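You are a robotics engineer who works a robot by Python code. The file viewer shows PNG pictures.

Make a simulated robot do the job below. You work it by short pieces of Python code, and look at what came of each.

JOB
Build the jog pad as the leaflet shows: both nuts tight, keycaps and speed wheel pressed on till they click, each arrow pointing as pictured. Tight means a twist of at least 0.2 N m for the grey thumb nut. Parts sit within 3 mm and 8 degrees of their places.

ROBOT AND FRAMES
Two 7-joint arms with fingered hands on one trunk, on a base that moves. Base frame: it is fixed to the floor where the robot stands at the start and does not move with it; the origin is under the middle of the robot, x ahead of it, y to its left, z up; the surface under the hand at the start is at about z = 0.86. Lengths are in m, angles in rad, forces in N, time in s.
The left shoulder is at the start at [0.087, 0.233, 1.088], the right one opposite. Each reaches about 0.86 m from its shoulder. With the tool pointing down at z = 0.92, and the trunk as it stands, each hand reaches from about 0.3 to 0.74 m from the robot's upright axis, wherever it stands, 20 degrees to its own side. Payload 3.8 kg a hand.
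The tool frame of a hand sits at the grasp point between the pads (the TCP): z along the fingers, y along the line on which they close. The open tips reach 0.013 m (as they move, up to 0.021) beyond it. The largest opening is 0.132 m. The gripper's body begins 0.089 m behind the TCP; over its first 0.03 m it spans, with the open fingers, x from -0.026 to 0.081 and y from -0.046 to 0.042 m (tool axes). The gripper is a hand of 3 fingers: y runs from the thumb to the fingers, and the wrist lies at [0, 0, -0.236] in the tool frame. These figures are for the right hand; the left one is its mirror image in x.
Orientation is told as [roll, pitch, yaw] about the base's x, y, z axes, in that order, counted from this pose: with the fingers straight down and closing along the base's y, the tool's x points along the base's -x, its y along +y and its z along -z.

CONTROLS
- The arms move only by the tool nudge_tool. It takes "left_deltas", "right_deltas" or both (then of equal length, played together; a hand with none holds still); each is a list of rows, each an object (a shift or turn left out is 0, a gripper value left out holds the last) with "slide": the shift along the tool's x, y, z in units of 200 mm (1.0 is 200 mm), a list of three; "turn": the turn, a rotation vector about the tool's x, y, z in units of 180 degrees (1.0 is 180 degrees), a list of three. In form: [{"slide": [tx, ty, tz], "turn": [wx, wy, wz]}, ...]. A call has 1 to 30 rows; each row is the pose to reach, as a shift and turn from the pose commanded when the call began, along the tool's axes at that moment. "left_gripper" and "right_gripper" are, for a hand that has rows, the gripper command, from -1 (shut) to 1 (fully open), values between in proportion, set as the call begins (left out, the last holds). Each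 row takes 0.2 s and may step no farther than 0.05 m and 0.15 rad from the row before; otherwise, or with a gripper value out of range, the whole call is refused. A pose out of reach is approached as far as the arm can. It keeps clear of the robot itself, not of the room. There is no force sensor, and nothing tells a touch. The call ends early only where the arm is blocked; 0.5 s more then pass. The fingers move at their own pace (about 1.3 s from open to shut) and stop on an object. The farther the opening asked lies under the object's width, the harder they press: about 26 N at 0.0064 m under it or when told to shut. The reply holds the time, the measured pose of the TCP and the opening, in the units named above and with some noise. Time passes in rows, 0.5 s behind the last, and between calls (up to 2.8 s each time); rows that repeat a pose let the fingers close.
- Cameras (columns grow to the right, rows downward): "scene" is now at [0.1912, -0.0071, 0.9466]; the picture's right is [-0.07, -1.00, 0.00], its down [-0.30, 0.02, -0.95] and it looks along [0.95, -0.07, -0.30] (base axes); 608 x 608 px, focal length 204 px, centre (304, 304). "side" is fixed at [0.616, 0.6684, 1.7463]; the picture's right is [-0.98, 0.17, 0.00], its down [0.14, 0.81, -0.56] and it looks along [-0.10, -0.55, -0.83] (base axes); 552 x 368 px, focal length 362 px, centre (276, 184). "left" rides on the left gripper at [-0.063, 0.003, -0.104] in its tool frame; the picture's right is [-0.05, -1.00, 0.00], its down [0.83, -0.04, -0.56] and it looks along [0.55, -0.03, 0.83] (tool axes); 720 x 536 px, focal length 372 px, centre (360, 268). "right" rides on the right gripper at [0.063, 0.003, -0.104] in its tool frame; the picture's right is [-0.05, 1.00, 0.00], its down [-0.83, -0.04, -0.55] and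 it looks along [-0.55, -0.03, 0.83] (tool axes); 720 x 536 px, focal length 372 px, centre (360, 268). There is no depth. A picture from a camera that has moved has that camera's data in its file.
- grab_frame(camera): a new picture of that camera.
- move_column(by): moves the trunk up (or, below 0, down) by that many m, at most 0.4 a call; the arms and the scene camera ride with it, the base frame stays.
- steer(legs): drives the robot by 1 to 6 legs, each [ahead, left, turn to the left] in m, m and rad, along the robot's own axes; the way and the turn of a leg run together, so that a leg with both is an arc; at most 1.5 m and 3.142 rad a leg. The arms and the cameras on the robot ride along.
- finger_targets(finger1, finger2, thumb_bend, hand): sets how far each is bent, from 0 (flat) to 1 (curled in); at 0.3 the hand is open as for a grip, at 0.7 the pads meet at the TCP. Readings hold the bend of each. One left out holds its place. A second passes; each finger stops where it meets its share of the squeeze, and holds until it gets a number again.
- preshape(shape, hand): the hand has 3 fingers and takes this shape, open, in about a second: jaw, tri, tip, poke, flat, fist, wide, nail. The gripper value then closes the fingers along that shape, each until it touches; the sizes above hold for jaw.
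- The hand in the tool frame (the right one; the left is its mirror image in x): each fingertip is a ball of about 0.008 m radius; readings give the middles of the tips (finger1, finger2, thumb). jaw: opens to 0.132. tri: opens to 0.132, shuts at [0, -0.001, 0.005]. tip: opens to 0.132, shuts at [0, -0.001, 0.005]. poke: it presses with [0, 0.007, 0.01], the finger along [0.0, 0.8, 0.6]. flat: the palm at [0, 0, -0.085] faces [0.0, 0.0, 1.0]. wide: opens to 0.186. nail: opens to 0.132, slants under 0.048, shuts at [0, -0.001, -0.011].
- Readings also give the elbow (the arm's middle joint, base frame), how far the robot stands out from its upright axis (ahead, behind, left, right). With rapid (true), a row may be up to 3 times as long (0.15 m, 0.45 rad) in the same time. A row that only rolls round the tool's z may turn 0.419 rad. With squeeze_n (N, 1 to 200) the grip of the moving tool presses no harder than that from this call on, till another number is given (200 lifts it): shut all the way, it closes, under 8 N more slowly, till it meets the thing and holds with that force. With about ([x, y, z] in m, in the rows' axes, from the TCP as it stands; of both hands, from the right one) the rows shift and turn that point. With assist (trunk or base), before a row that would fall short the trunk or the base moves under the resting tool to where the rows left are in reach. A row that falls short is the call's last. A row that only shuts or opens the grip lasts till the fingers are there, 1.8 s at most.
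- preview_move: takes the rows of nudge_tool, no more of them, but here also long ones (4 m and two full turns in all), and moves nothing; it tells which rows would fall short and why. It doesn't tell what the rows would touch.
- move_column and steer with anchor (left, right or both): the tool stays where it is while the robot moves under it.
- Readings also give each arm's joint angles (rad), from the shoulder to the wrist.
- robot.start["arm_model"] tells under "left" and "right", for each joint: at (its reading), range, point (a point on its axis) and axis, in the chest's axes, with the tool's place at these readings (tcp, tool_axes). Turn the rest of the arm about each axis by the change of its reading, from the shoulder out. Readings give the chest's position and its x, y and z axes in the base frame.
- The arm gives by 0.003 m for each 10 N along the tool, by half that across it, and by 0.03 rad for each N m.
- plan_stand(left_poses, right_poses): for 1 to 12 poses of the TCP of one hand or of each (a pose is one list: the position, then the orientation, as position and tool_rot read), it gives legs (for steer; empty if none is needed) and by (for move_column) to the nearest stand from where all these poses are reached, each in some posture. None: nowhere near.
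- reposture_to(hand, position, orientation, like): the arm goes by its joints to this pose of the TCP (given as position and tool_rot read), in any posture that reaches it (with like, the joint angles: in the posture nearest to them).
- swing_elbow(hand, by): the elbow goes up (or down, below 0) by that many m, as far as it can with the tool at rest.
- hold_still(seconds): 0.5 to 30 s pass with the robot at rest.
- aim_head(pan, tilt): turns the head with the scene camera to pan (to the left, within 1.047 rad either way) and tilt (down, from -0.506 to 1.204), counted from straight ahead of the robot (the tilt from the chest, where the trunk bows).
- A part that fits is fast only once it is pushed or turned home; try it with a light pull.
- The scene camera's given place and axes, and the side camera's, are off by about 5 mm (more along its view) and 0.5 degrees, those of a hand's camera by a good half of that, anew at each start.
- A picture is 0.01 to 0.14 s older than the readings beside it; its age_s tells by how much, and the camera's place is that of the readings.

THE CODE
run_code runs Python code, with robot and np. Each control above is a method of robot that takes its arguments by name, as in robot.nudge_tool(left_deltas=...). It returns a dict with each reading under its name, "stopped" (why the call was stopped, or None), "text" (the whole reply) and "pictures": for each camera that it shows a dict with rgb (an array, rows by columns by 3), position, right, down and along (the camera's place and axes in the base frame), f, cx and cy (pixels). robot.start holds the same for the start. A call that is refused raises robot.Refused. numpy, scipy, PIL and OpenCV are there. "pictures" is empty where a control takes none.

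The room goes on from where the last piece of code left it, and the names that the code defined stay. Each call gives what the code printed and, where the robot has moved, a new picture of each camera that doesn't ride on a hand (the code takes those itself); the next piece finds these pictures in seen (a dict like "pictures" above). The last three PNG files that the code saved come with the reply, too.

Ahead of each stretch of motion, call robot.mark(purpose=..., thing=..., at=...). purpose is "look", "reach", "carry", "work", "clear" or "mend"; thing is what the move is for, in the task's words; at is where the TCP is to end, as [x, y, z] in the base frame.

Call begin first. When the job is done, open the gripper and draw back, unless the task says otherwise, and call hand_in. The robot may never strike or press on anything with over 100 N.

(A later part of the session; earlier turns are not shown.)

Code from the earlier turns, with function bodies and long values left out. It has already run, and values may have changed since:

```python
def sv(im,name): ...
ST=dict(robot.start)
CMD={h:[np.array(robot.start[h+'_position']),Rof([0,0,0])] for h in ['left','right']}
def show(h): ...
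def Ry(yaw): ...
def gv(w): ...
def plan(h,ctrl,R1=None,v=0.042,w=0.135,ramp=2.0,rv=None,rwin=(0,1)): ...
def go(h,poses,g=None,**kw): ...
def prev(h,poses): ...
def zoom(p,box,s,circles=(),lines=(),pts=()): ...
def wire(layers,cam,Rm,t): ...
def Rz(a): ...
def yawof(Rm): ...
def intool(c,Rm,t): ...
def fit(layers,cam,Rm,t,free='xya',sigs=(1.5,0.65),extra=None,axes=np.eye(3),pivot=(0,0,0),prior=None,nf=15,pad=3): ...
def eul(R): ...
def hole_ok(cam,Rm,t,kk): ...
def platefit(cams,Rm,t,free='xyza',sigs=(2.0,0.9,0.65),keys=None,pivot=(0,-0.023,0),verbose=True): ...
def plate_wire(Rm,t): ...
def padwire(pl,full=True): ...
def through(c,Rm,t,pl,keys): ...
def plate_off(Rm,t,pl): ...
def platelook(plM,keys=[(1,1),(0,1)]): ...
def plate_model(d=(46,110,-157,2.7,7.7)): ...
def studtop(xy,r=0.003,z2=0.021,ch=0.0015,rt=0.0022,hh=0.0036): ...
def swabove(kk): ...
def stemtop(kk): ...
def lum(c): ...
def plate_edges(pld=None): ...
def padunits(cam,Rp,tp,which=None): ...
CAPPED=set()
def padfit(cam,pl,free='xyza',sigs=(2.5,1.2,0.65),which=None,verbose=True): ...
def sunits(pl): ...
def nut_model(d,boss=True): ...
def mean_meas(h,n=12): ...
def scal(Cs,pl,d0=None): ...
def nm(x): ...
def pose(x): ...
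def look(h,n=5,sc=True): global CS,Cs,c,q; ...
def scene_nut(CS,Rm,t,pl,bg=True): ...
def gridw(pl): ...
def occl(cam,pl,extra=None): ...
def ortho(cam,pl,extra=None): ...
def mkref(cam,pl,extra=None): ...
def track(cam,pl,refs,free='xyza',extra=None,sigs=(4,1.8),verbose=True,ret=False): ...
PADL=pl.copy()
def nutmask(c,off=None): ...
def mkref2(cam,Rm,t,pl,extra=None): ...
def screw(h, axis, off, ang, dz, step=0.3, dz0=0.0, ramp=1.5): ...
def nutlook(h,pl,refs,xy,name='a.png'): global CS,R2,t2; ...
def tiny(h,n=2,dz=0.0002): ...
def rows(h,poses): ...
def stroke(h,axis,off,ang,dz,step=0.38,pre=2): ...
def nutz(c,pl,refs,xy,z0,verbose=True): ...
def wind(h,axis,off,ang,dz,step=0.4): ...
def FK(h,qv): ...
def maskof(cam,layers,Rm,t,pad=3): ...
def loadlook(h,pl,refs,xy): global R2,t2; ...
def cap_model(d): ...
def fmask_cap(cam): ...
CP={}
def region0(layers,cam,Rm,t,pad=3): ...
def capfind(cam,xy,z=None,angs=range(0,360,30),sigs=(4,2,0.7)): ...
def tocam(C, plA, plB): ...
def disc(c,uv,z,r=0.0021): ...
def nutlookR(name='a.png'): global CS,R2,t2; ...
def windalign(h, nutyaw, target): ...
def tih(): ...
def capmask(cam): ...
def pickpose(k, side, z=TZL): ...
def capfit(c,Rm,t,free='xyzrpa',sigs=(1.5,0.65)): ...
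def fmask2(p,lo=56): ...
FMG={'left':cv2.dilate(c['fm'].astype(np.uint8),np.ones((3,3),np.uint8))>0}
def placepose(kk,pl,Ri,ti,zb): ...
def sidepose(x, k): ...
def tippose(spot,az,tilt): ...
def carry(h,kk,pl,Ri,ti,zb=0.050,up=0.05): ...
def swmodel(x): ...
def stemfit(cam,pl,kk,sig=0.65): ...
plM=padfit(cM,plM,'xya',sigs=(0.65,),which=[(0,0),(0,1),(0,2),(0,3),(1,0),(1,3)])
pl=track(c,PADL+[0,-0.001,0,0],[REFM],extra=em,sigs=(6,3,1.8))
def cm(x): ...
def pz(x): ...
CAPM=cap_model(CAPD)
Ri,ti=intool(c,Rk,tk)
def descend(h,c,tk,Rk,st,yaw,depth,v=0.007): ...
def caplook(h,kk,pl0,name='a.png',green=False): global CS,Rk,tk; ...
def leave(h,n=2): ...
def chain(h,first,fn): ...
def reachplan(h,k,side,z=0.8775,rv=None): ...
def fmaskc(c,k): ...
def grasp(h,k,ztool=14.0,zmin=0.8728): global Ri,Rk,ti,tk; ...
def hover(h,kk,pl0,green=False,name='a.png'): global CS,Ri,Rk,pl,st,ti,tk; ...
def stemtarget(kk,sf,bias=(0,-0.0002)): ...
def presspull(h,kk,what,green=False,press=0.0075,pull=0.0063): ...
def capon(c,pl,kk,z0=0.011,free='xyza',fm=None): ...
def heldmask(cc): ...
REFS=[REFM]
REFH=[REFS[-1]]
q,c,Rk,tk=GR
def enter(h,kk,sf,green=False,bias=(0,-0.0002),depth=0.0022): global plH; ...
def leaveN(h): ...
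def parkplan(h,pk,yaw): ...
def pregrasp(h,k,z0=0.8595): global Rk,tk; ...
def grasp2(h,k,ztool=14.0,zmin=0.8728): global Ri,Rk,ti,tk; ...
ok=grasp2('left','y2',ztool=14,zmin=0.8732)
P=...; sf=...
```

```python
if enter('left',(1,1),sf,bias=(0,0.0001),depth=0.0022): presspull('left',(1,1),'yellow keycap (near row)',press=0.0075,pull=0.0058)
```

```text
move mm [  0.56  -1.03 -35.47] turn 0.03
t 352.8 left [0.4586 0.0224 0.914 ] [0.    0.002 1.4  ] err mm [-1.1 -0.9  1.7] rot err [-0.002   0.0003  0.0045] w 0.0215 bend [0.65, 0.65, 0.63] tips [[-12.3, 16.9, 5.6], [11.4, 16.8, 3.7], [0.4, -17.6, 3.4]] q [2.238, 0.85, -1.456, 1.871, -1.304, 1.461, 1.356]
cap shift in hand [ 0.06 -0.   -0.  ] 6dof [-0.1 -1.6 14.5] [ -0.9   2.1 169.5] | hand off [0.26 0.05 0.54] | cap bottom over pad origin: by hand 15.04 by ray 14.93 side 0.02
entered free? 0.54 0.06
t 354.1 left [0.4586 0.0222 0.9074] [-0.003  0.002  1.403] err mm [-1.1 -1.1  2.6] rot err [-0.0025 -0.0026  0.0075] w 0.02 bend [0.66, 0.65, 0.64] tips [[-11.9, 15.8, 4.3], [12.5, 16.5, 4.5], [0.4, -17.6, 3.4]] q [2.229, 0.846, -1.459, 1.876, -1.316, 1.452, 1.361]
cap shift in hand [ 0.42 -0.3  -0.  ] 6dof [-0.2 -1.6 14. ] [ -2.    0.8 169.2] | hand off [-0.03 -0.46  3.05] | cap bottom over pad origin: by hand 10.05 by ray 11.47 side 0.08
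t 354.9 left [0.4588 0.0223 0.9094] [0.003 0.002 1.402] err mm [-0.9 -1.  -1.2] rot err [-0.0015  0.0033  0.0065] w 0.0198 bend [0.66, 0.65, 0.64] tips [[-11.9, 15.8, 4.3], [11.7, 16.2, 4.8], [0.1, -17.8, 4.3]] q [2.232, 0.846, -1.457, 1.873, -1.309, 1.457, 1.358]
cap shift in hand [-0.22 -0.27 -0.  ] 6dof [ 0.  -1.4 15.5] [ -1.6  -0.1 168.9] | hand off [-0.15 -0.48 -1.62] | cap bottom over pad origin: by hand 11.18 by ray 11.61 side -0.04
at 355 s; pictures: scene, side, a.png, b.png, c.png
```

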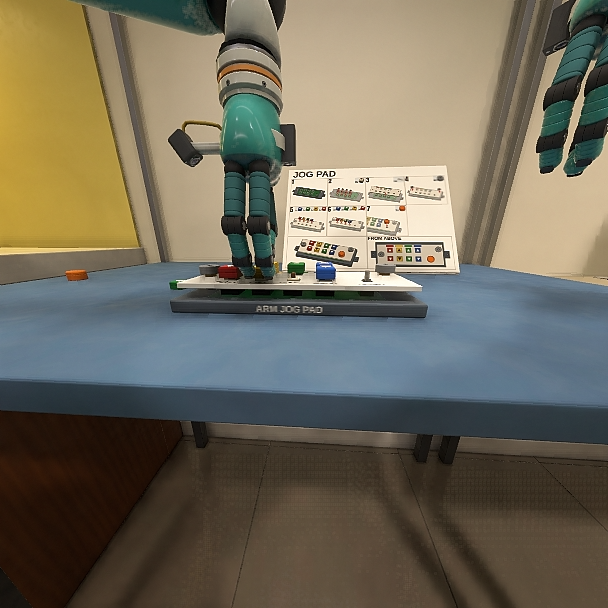

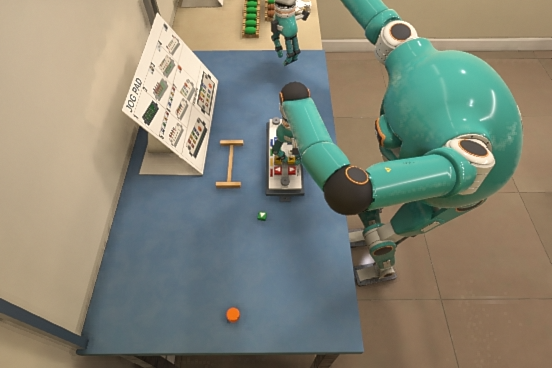

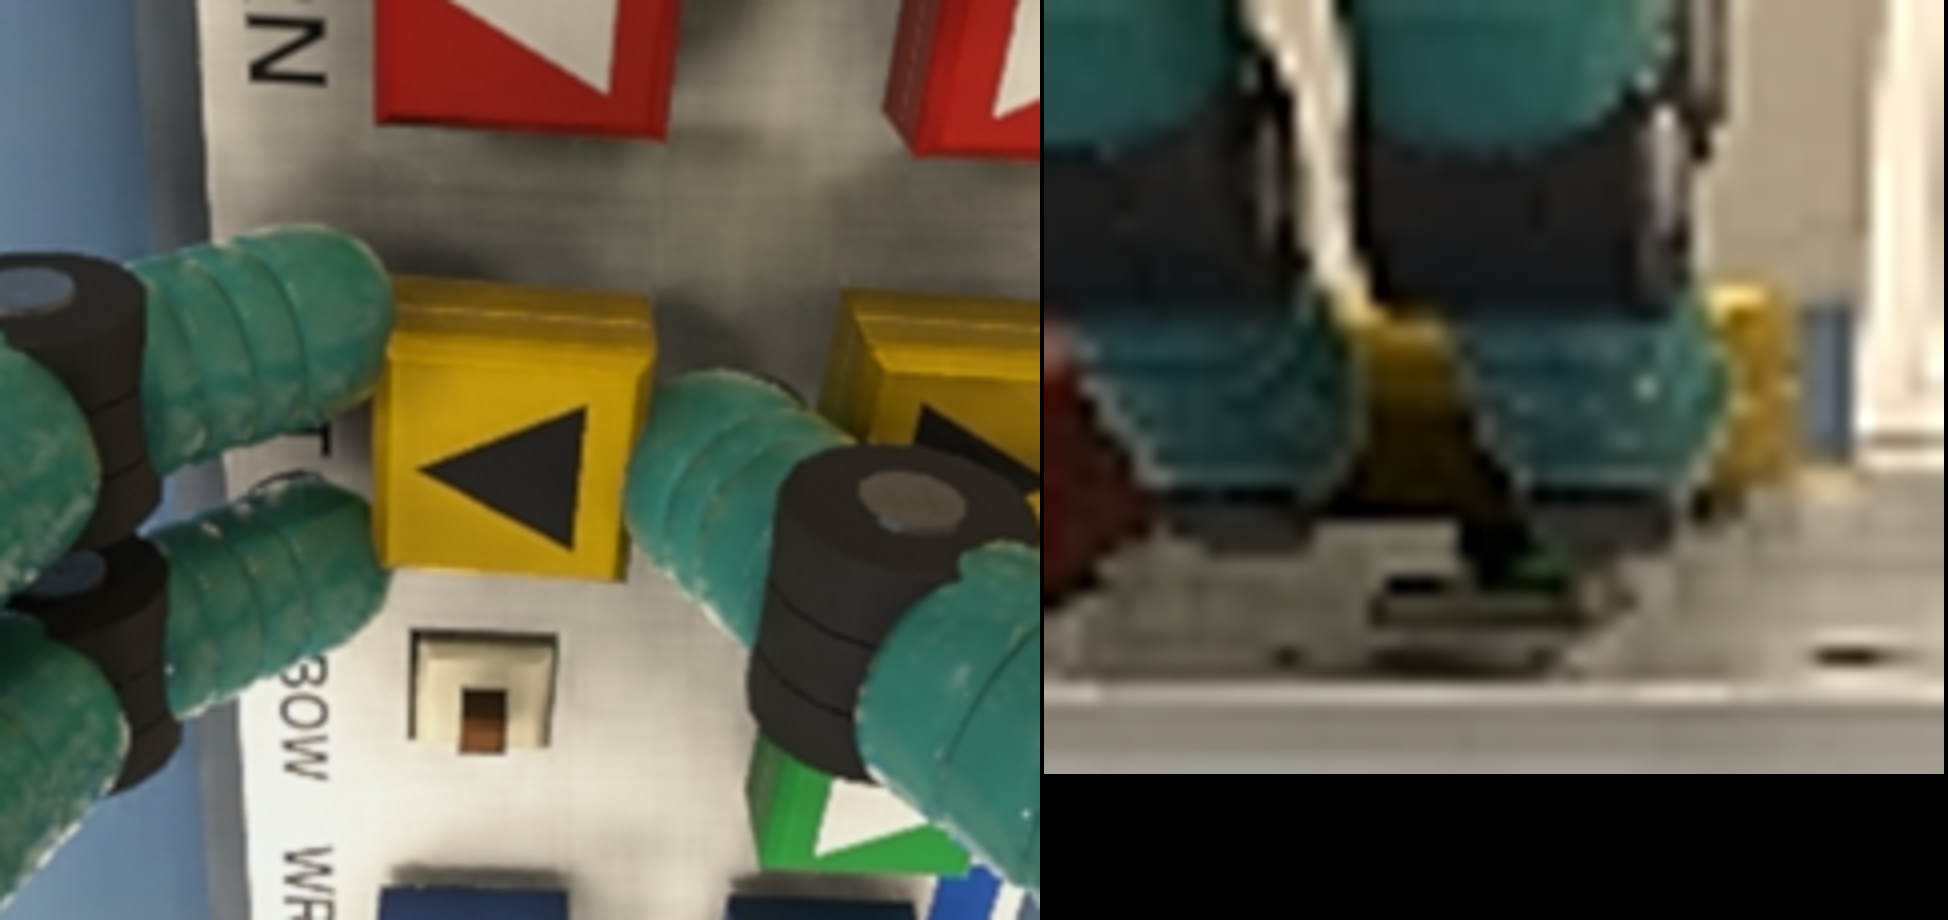

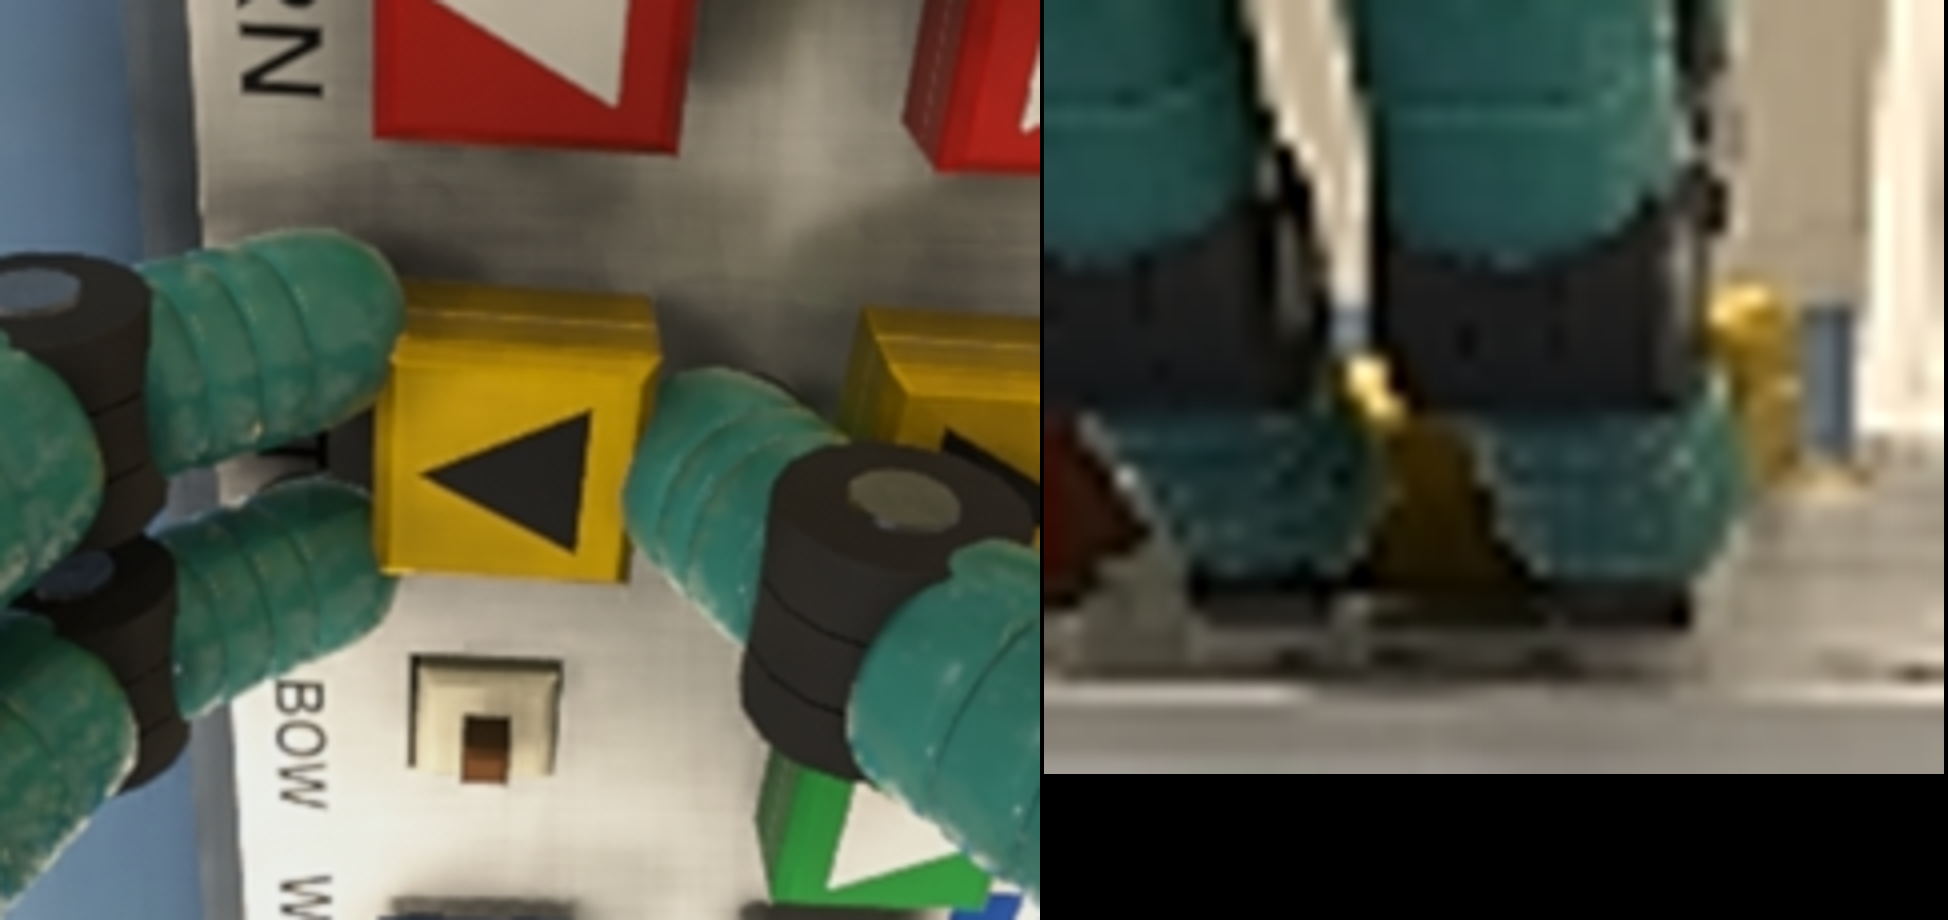

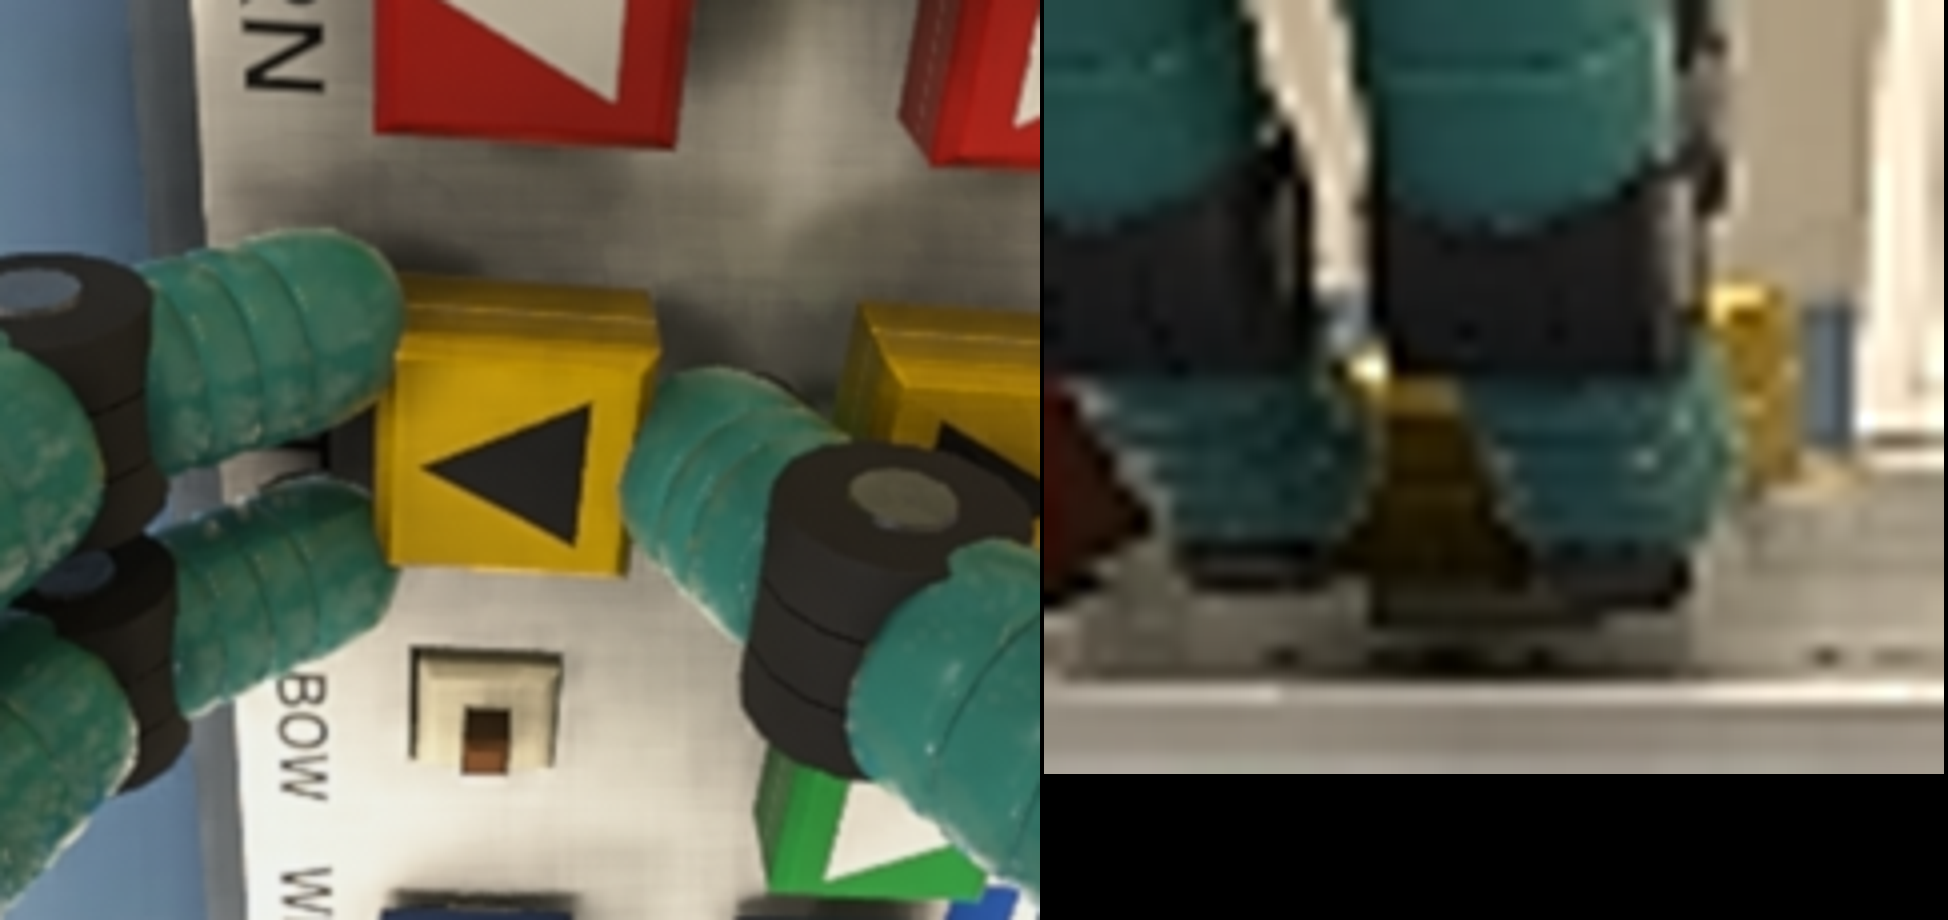

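```python
CAPPED.add((1,1))
CP['g1']=np.array([0.571,0.172,np.radians(69.3)])
def reachplan2(h,k,side,z):
    R1=Ry(CP[k][2]+np.radians(side)); pg=np.r_[CP[k][:2],z]; p=CMD[h][0]
    return plan(h,[p+[0,0,0.035],p+[0,0,0.055],np.r_[((p+pg)/2)[:2],0.965],pg+[0,0,0.06],pg+[0,0,0.03],pg],R1,v=0.034,w=0.14,ramp=2.5,rwin=(0.13,0.9))
P=chain('left',leaveN('left'),lambda:reachplan2('left','g1',-90,z=0.889))
for p_,R_ in P: print((p_*1000).round(1),round((yawof(R_)+360)%360-180,1))
t=prev('left',P); print(t[:200])
if 'every row is in reach' in t:
    robot.mark(purpose='reach',thing='green keycap (near row)',at=[CP['g1'][0],CP['g1'][1],0.8735])
    go('left',P,g=gv(0.0255)); show('left')
    sv(pregrasp('left','g1'),'a.png')
```

```text
[459.3  23.3 909.8] 80.0
[459.1  23.4 909.4] 80.0
[459.1  23.4 916.1] 80.0
[462.   27.2 935.4] 80.0
[469.8  37.6 946.1] 73.6
[478.2  48.8 950.9] 65.7
[487.   60.4 953.3] 57.9
[495.9  72.2 954.2] 50.0
[504.7  84.  954.1] 42.2
[513.6  95.8 953. ] 34.3
[522.4 107.5 951.2] 26.5
[531.2 119.1 948.5] 18.6
[539.8 130.5 944.9] 10.8
[548.2 141.7 940. ] 2.9
[556.2 152.3 933.6] -4.9
[563.3 161.8 925. ] -12.8
[568.4 168.6 913.9] -20.2
[570.9 171.9 895.5] -20.7
[571. 172. 889.] -20.7
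every row is in reach
left fingertips at the last pose, as now bent (base frame): [[0.587, 0.182, 0.886], [0.564, 0.191, 0.885], [0.564, 0.155, 0.886]]
t 359.4 left [0.5713 0.1723 0.8899] [-0.004  0.001 -0.359] err mm [0.3 0.3 0.9] rot err [-0.0034  0.0023  0.0023] w 0.0265 bend [0.63, 0.63, 0.62] tips [[-11.6, 20.0, 5.5], [11.5, 20.2, 4.6], [0.1, -21.7, 4.1]] q [1.958, 1.105, -1.321, 1.646, -1.438, 1.557, -0.908]
arrow check 5.2 [13.2, 22.2, 25.4]
cap [0.5707 0.1717 0.8578] 69.8 in tool [ 0.18 -0.34 31.24] rel yaw 90.5 4.8
at 359 s; pictures: scene, side, a.png
```

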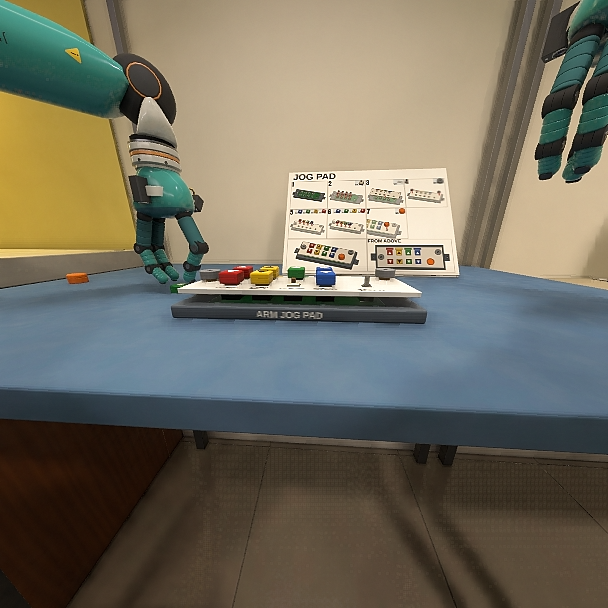

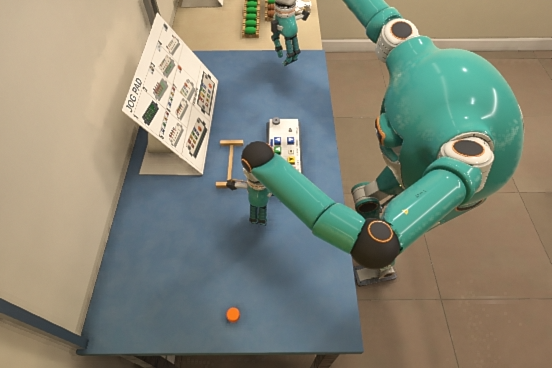

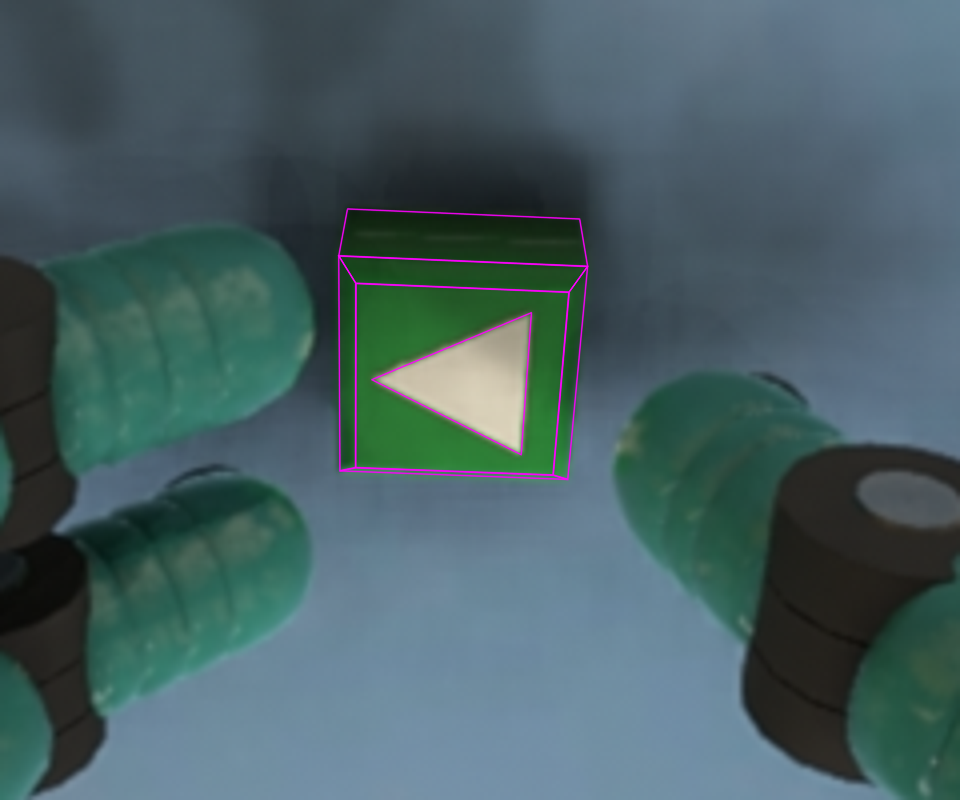

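```python
ok=grasp2('left','g1',ztool=14,zmin=0.8724)
sv(zoom(c,(240,150,480,350),4,lines=wire(CAPM,c,Rk,tk)),'b.png')
if ok:
    tgt,R1=placepose((1,2),PADL,Ri,ti,0.049); p=CMD['left'][0]; d=(tgt-p)*[1,1,0]
    P=plan('left',[p+[0,0,0.05],p+[0,0,0.08],np.r_[(p+d*0.3)[:2],tgt[2]+0.012],tgt-d*0.25+[0,0,0.006],tgt],R1,v=0.034,w=0.135,rwin=(0.05,0.97))
    for p_,R_ in P: print((p_*1000).round(1),round((yawof(R_)+360)%360-180,1))
    t=prev('left',P); print(t[:100])
    if 'every row is in reach' in t and all(p_[2]>0.932 for p_,R_ in P if p_[1]<0.145):
        robot.mark(purpose='carry',thing='green keycap (near row)',at=(P[-1][0]-[0,0,0.035]).tolist())
        go('left',P); show('left')
        sf=hover('left',(1,2),plM,green=True)
```

```text
t 361.7 left [0.569  0.1712 0.874 ] [-0.004 -0.001 -0.349] err mm [-1.8 -0.3  1.9] rot err [-0.0041  0.0004  0.0036] w 0.0208 bend [0.64, 0.64, 0.64] tips [[-11.8, 17.8, 5.0], [12.4, 18.0, 6.0], [0.5, -18.0, 3.8]] q [1.934, 1.096, -1.33, 1.653, -1.459, 1.531, -0.892]
cap [0.5704 0.1709 0.8571] [-0.2  1.3 68.3] in tool [ 0.19 -0.71 14.97] 5.6
grip ok True
[570.8 171.5 880.6] -20.2
[570.4 170.8 897.1] -15.5
[568.2 167.3 915.2] -7.9
[562.6 158.5 930.4] -0.3
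[554.2 145.4 940.5] 7.3
[544.8 130.6 946.5] 14.9
[535.  115.2 950.1] 22.5
[525.   99.6 952.2] 30.1
[515.1  83.9 953.3] 37.7
[505.1  68.2 953.6] 45.3
[495.1  52.5 953.4] 52.9
[485.1  36.8 952.7] 60.5
[475.1  21.1 951.6] 68.1
[465.1   5.4 950.2] 75.7
[457.6  -6.4 948.9] 81.3
[453.2 -13.3 948.1] 81.5
every row is in reach
left fingertips at the last pose, as now bent (base frame): [[0.437, 0.0, 0.94
t 365.3 left [ 0.4523 -0.0152  0.9485] [0.001 0.002 1.427] err mm [-0.9 -1.9  0.4] rot err [-0.0018  0.0013  0.005 ] w 0.0197 bend [0.65, 0.65, 0.64] tips [[-12.6, 16.7, 4.4], [11.5, 16.9, 5.5], [0.5, -18.0, 3.8]] q [2.297, 0.75, -1.41, 1.77, -1.246, 1.52, 1.407]
cap [ 0.4543 -0.0133  0.9335] [ -0.1   1.1 169.2] in tool [-0.15 -1.05 14.59] 14.7
track [ 477.72    2.34  885.22 -174.84] [0. 0.] 70 0.156
scene [ 5.1  1.4 -3.7 -1.7  5.3 -8.7] 24.5
two views [454.3  -13.69 932.76  -0.15   1.46 169.2 ] in tool [ 0.25 -1.13 15.31] | stem-cap [  0.43   0.79 -30.84] | stem seen (array([-0.5285, -0.9404, -1.6987]), np.float64(5.460283898923845)) ref [0. 0.]
at 365 s; pictures: scene, side, b.png, a.png
```

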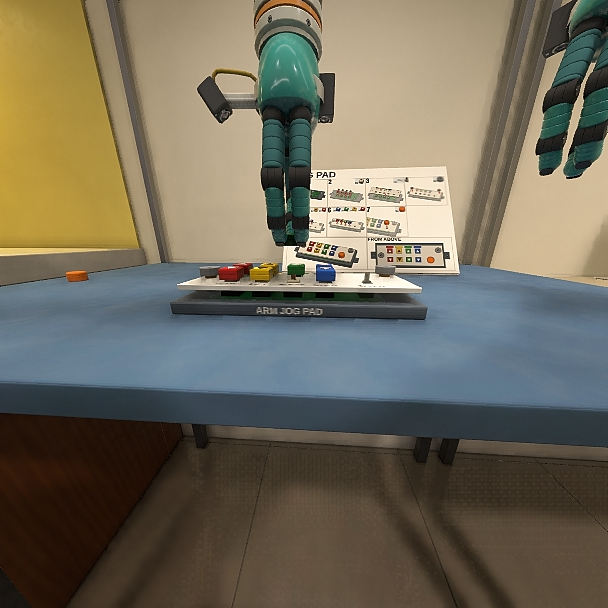

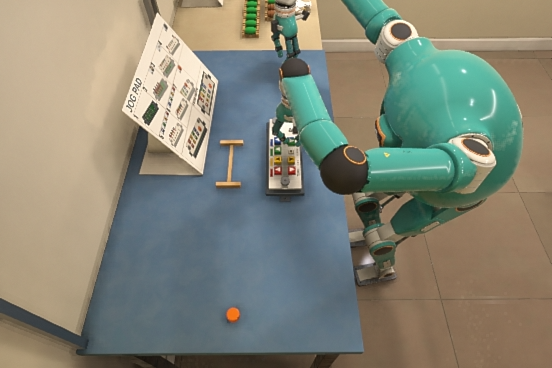

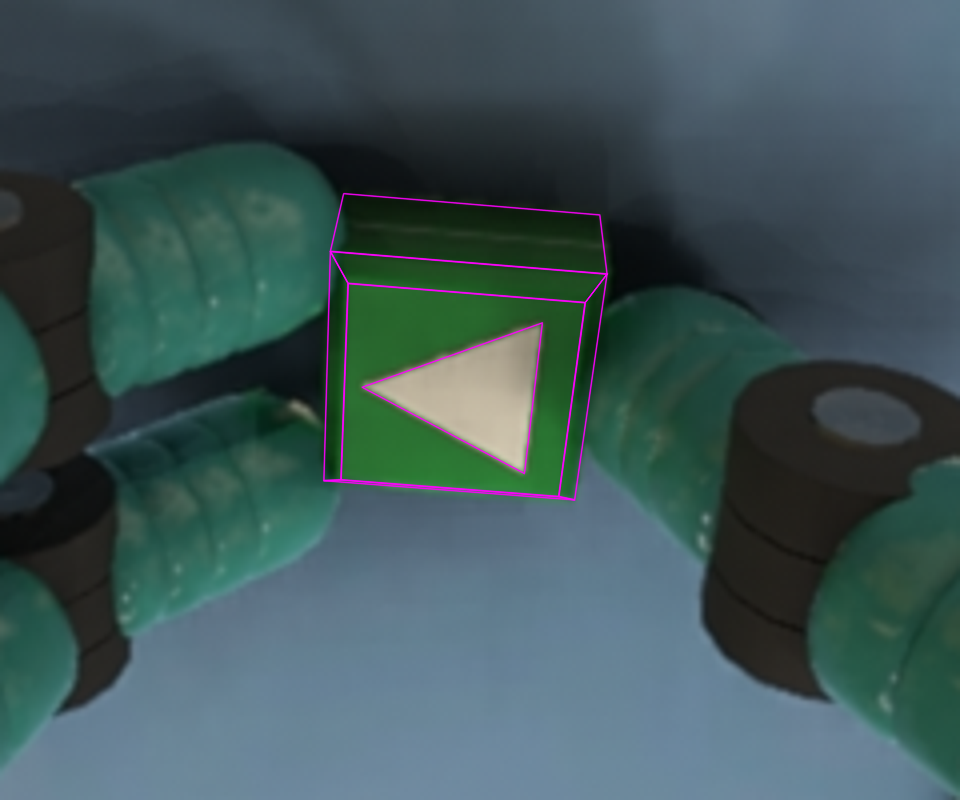

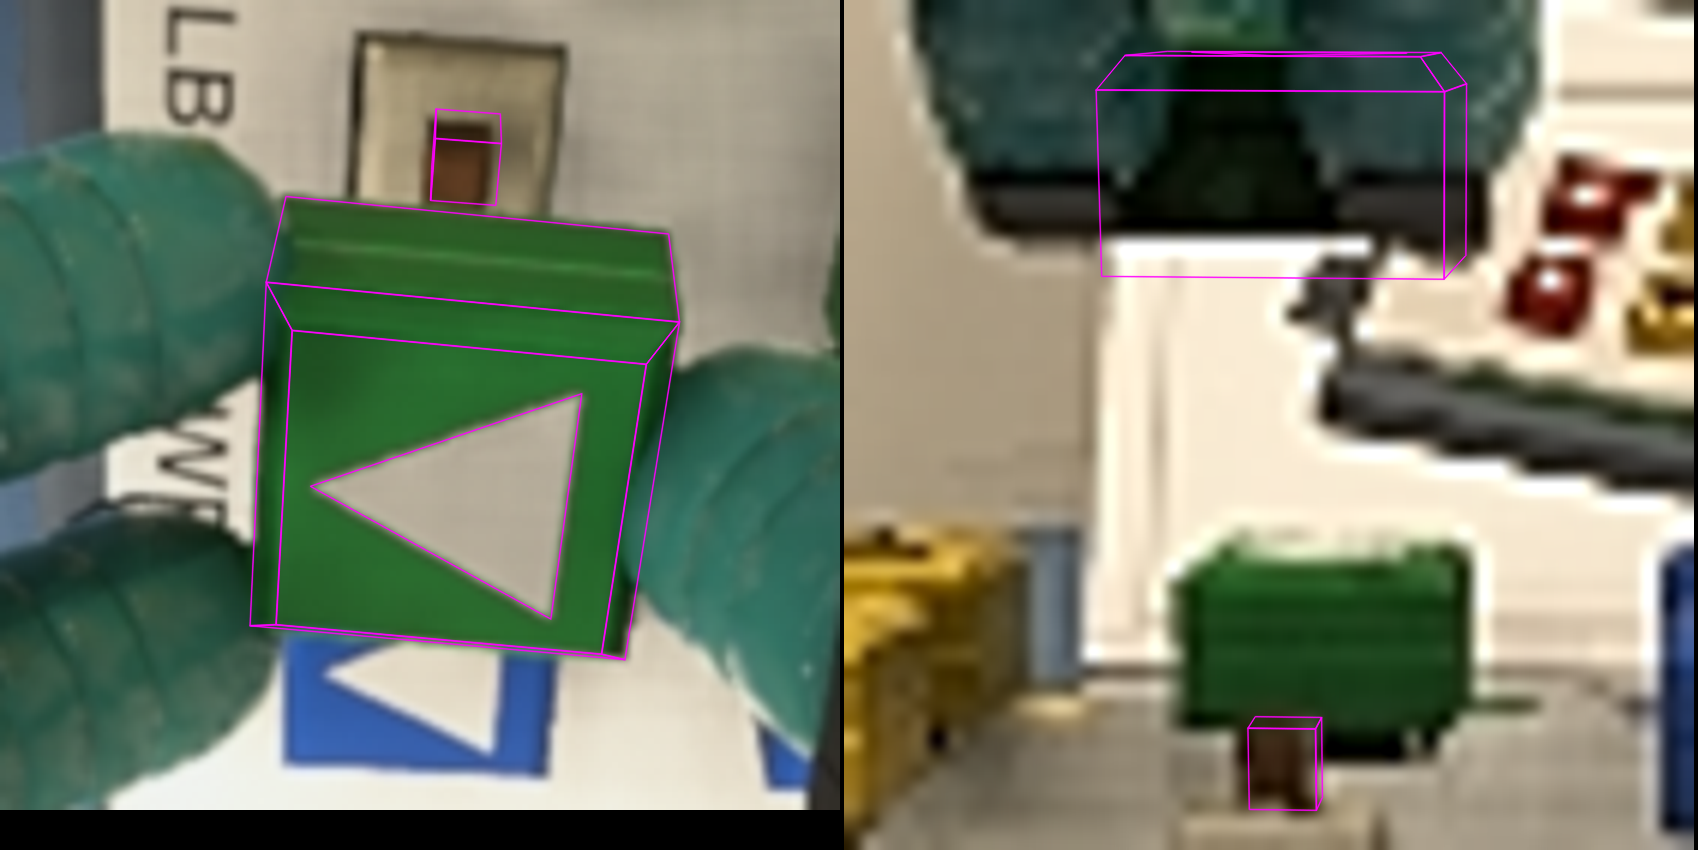

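```python
c['fm']=FMG['left']
Rk,tk=capfit(c,Rk,tk); tk[2]=c['tcp'][2]-0.0143
Rk,tk,e=fit(CAPM,c,Rk,tk,'xya',sigs=(1.2,0.65),pivot=(0,0,0.013)); Ri,ti=intool(c,Rk,tk); print(tk,ti)
ok=enter('left',(1,2),sf,green=True,bias=(0,0.0),depth=0.003)
if ok: presspull('left',(1,2),'green keycap (near row)',green=True,press=0.0077,pull=0.0058)
```

```text
cap [ 0.4543 -0.0133  0.9335] [ -0.1   1.1 169.2] in tool [-0.15 -1.05 14.59] 14.7
[ 0.4543 -0.0131  0.9338] [-0.0003 -0.001   0.0143]
move mm [ -0.25  -0.6  -34.85] turn -0.09
t 367.0 left [ 0.4528 -0.0152  0.9142] [0.001 0.003 1.425] err mm [-0.2 -1.3  1. ] rot err [-0.0028  0.0014  0.0047] w 0.0197 bend [0.65, 0.65, 0.64] tips [[-12.6, 16.7, 4.4], [11.5, 16.9, 5.5], [0.5, -18.0, 3.8]] q [2.244, 0.738, -1.442, 1.799, -1.306, 1.468, 1.424]
cap shift in hand [ 0.02  0.05 -0.  ] 6dof [ 0.  -1.1 14.6] [  0.5   1.3 169.2] | hand off [0.19 0.58 1.37] | cap bottom over pad origin: by hand 15.07 by ray 15.6 side -0.78
entered free? 1.37 0.06
at 367 s; pictures: scene, side, a.png
```

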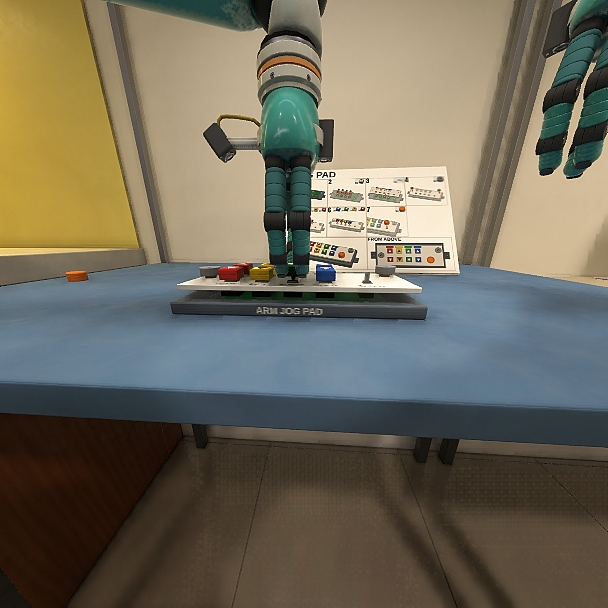

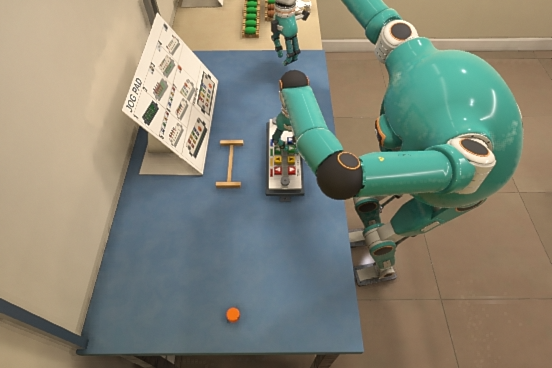

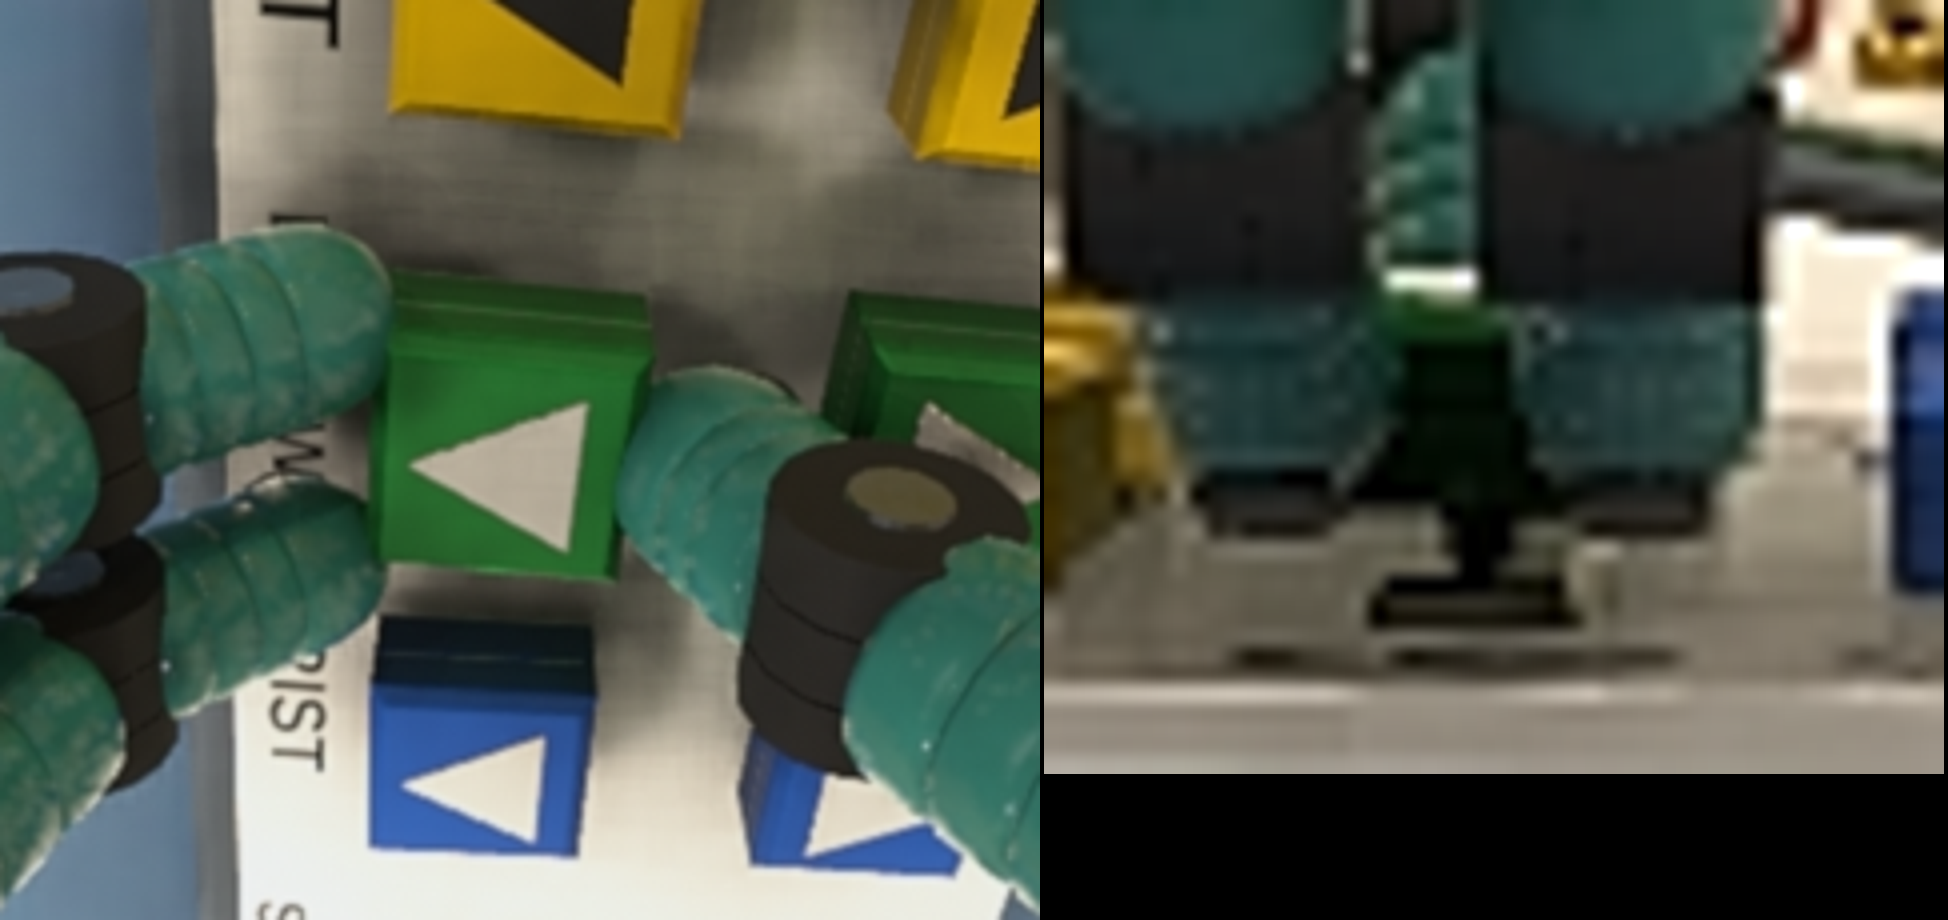

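```python
plH=track(c,pl,REFH+REFS[::-1],extra=maskof(c,CAPM,Rk,tk,5),sigs=(3,1.8))
presspull('left',(1,2),'green keycap (near row)',green=True,press=0.0085,pull=0.0058)
```

```text
track [ 477.52    1.77  883.85 -174.14] [0. 0.] 78 0.171
t 368.4 left [ 0.4516 -0.0149  0.9084] [-0.001  0.005  1.424] err mm [-1.4 -1.   3.7] rot err [-0.0051 -0.0002  0.0037] w 0.0193 bend [0.65, 0.65, 0.64] tips [[-11.7, 15.9, 5.0], [11.5, 16.9, 5.5], [-0.2, -17.2, 3.9]] q [2.234, 0.737, -1.445, 1.805, -1.318, 1.457, 1.428]
cap shift in hand [ 0.68 -0.14 -0.  ] 6dof [-0.1 -1.1 13.5] [ -0.1   0.9 168.7] | hand off [-0.04 -0.56  2.42] | cap bottom over pad origin: by hand 8.98 by ray 11.55 side -0.6
t 369.5 left [ 0.4521 -0.0155  0.9107] [0.004 0.001 1.426] err mm [-0.9 -1.6  0.2] rot err [-0.0004  0.0041  0.0057] w 0.0185 bend [0.65, 0.65, 0.64] tips [[-11.7, 15.9, 5.0], [11.5, 16.9, 5.5], [-0.1, -18.6, 3.7]] q [2.238, 0.735, -1.443, 1.801, -1.314, 1.464, 1.428]
cap shift in hand [-0.12 -0.14 -0.  ] 6dof [-0.1 -1.1 14.8] [ -0.1   0.7 168.4] | hand off [-0.21 -0.54 -2.12] | cap bottom over pad origin: by hand 10.25 by ray 11.48 side -0.74
at 369 s; pictures: scene, side, b.png, c.png
```

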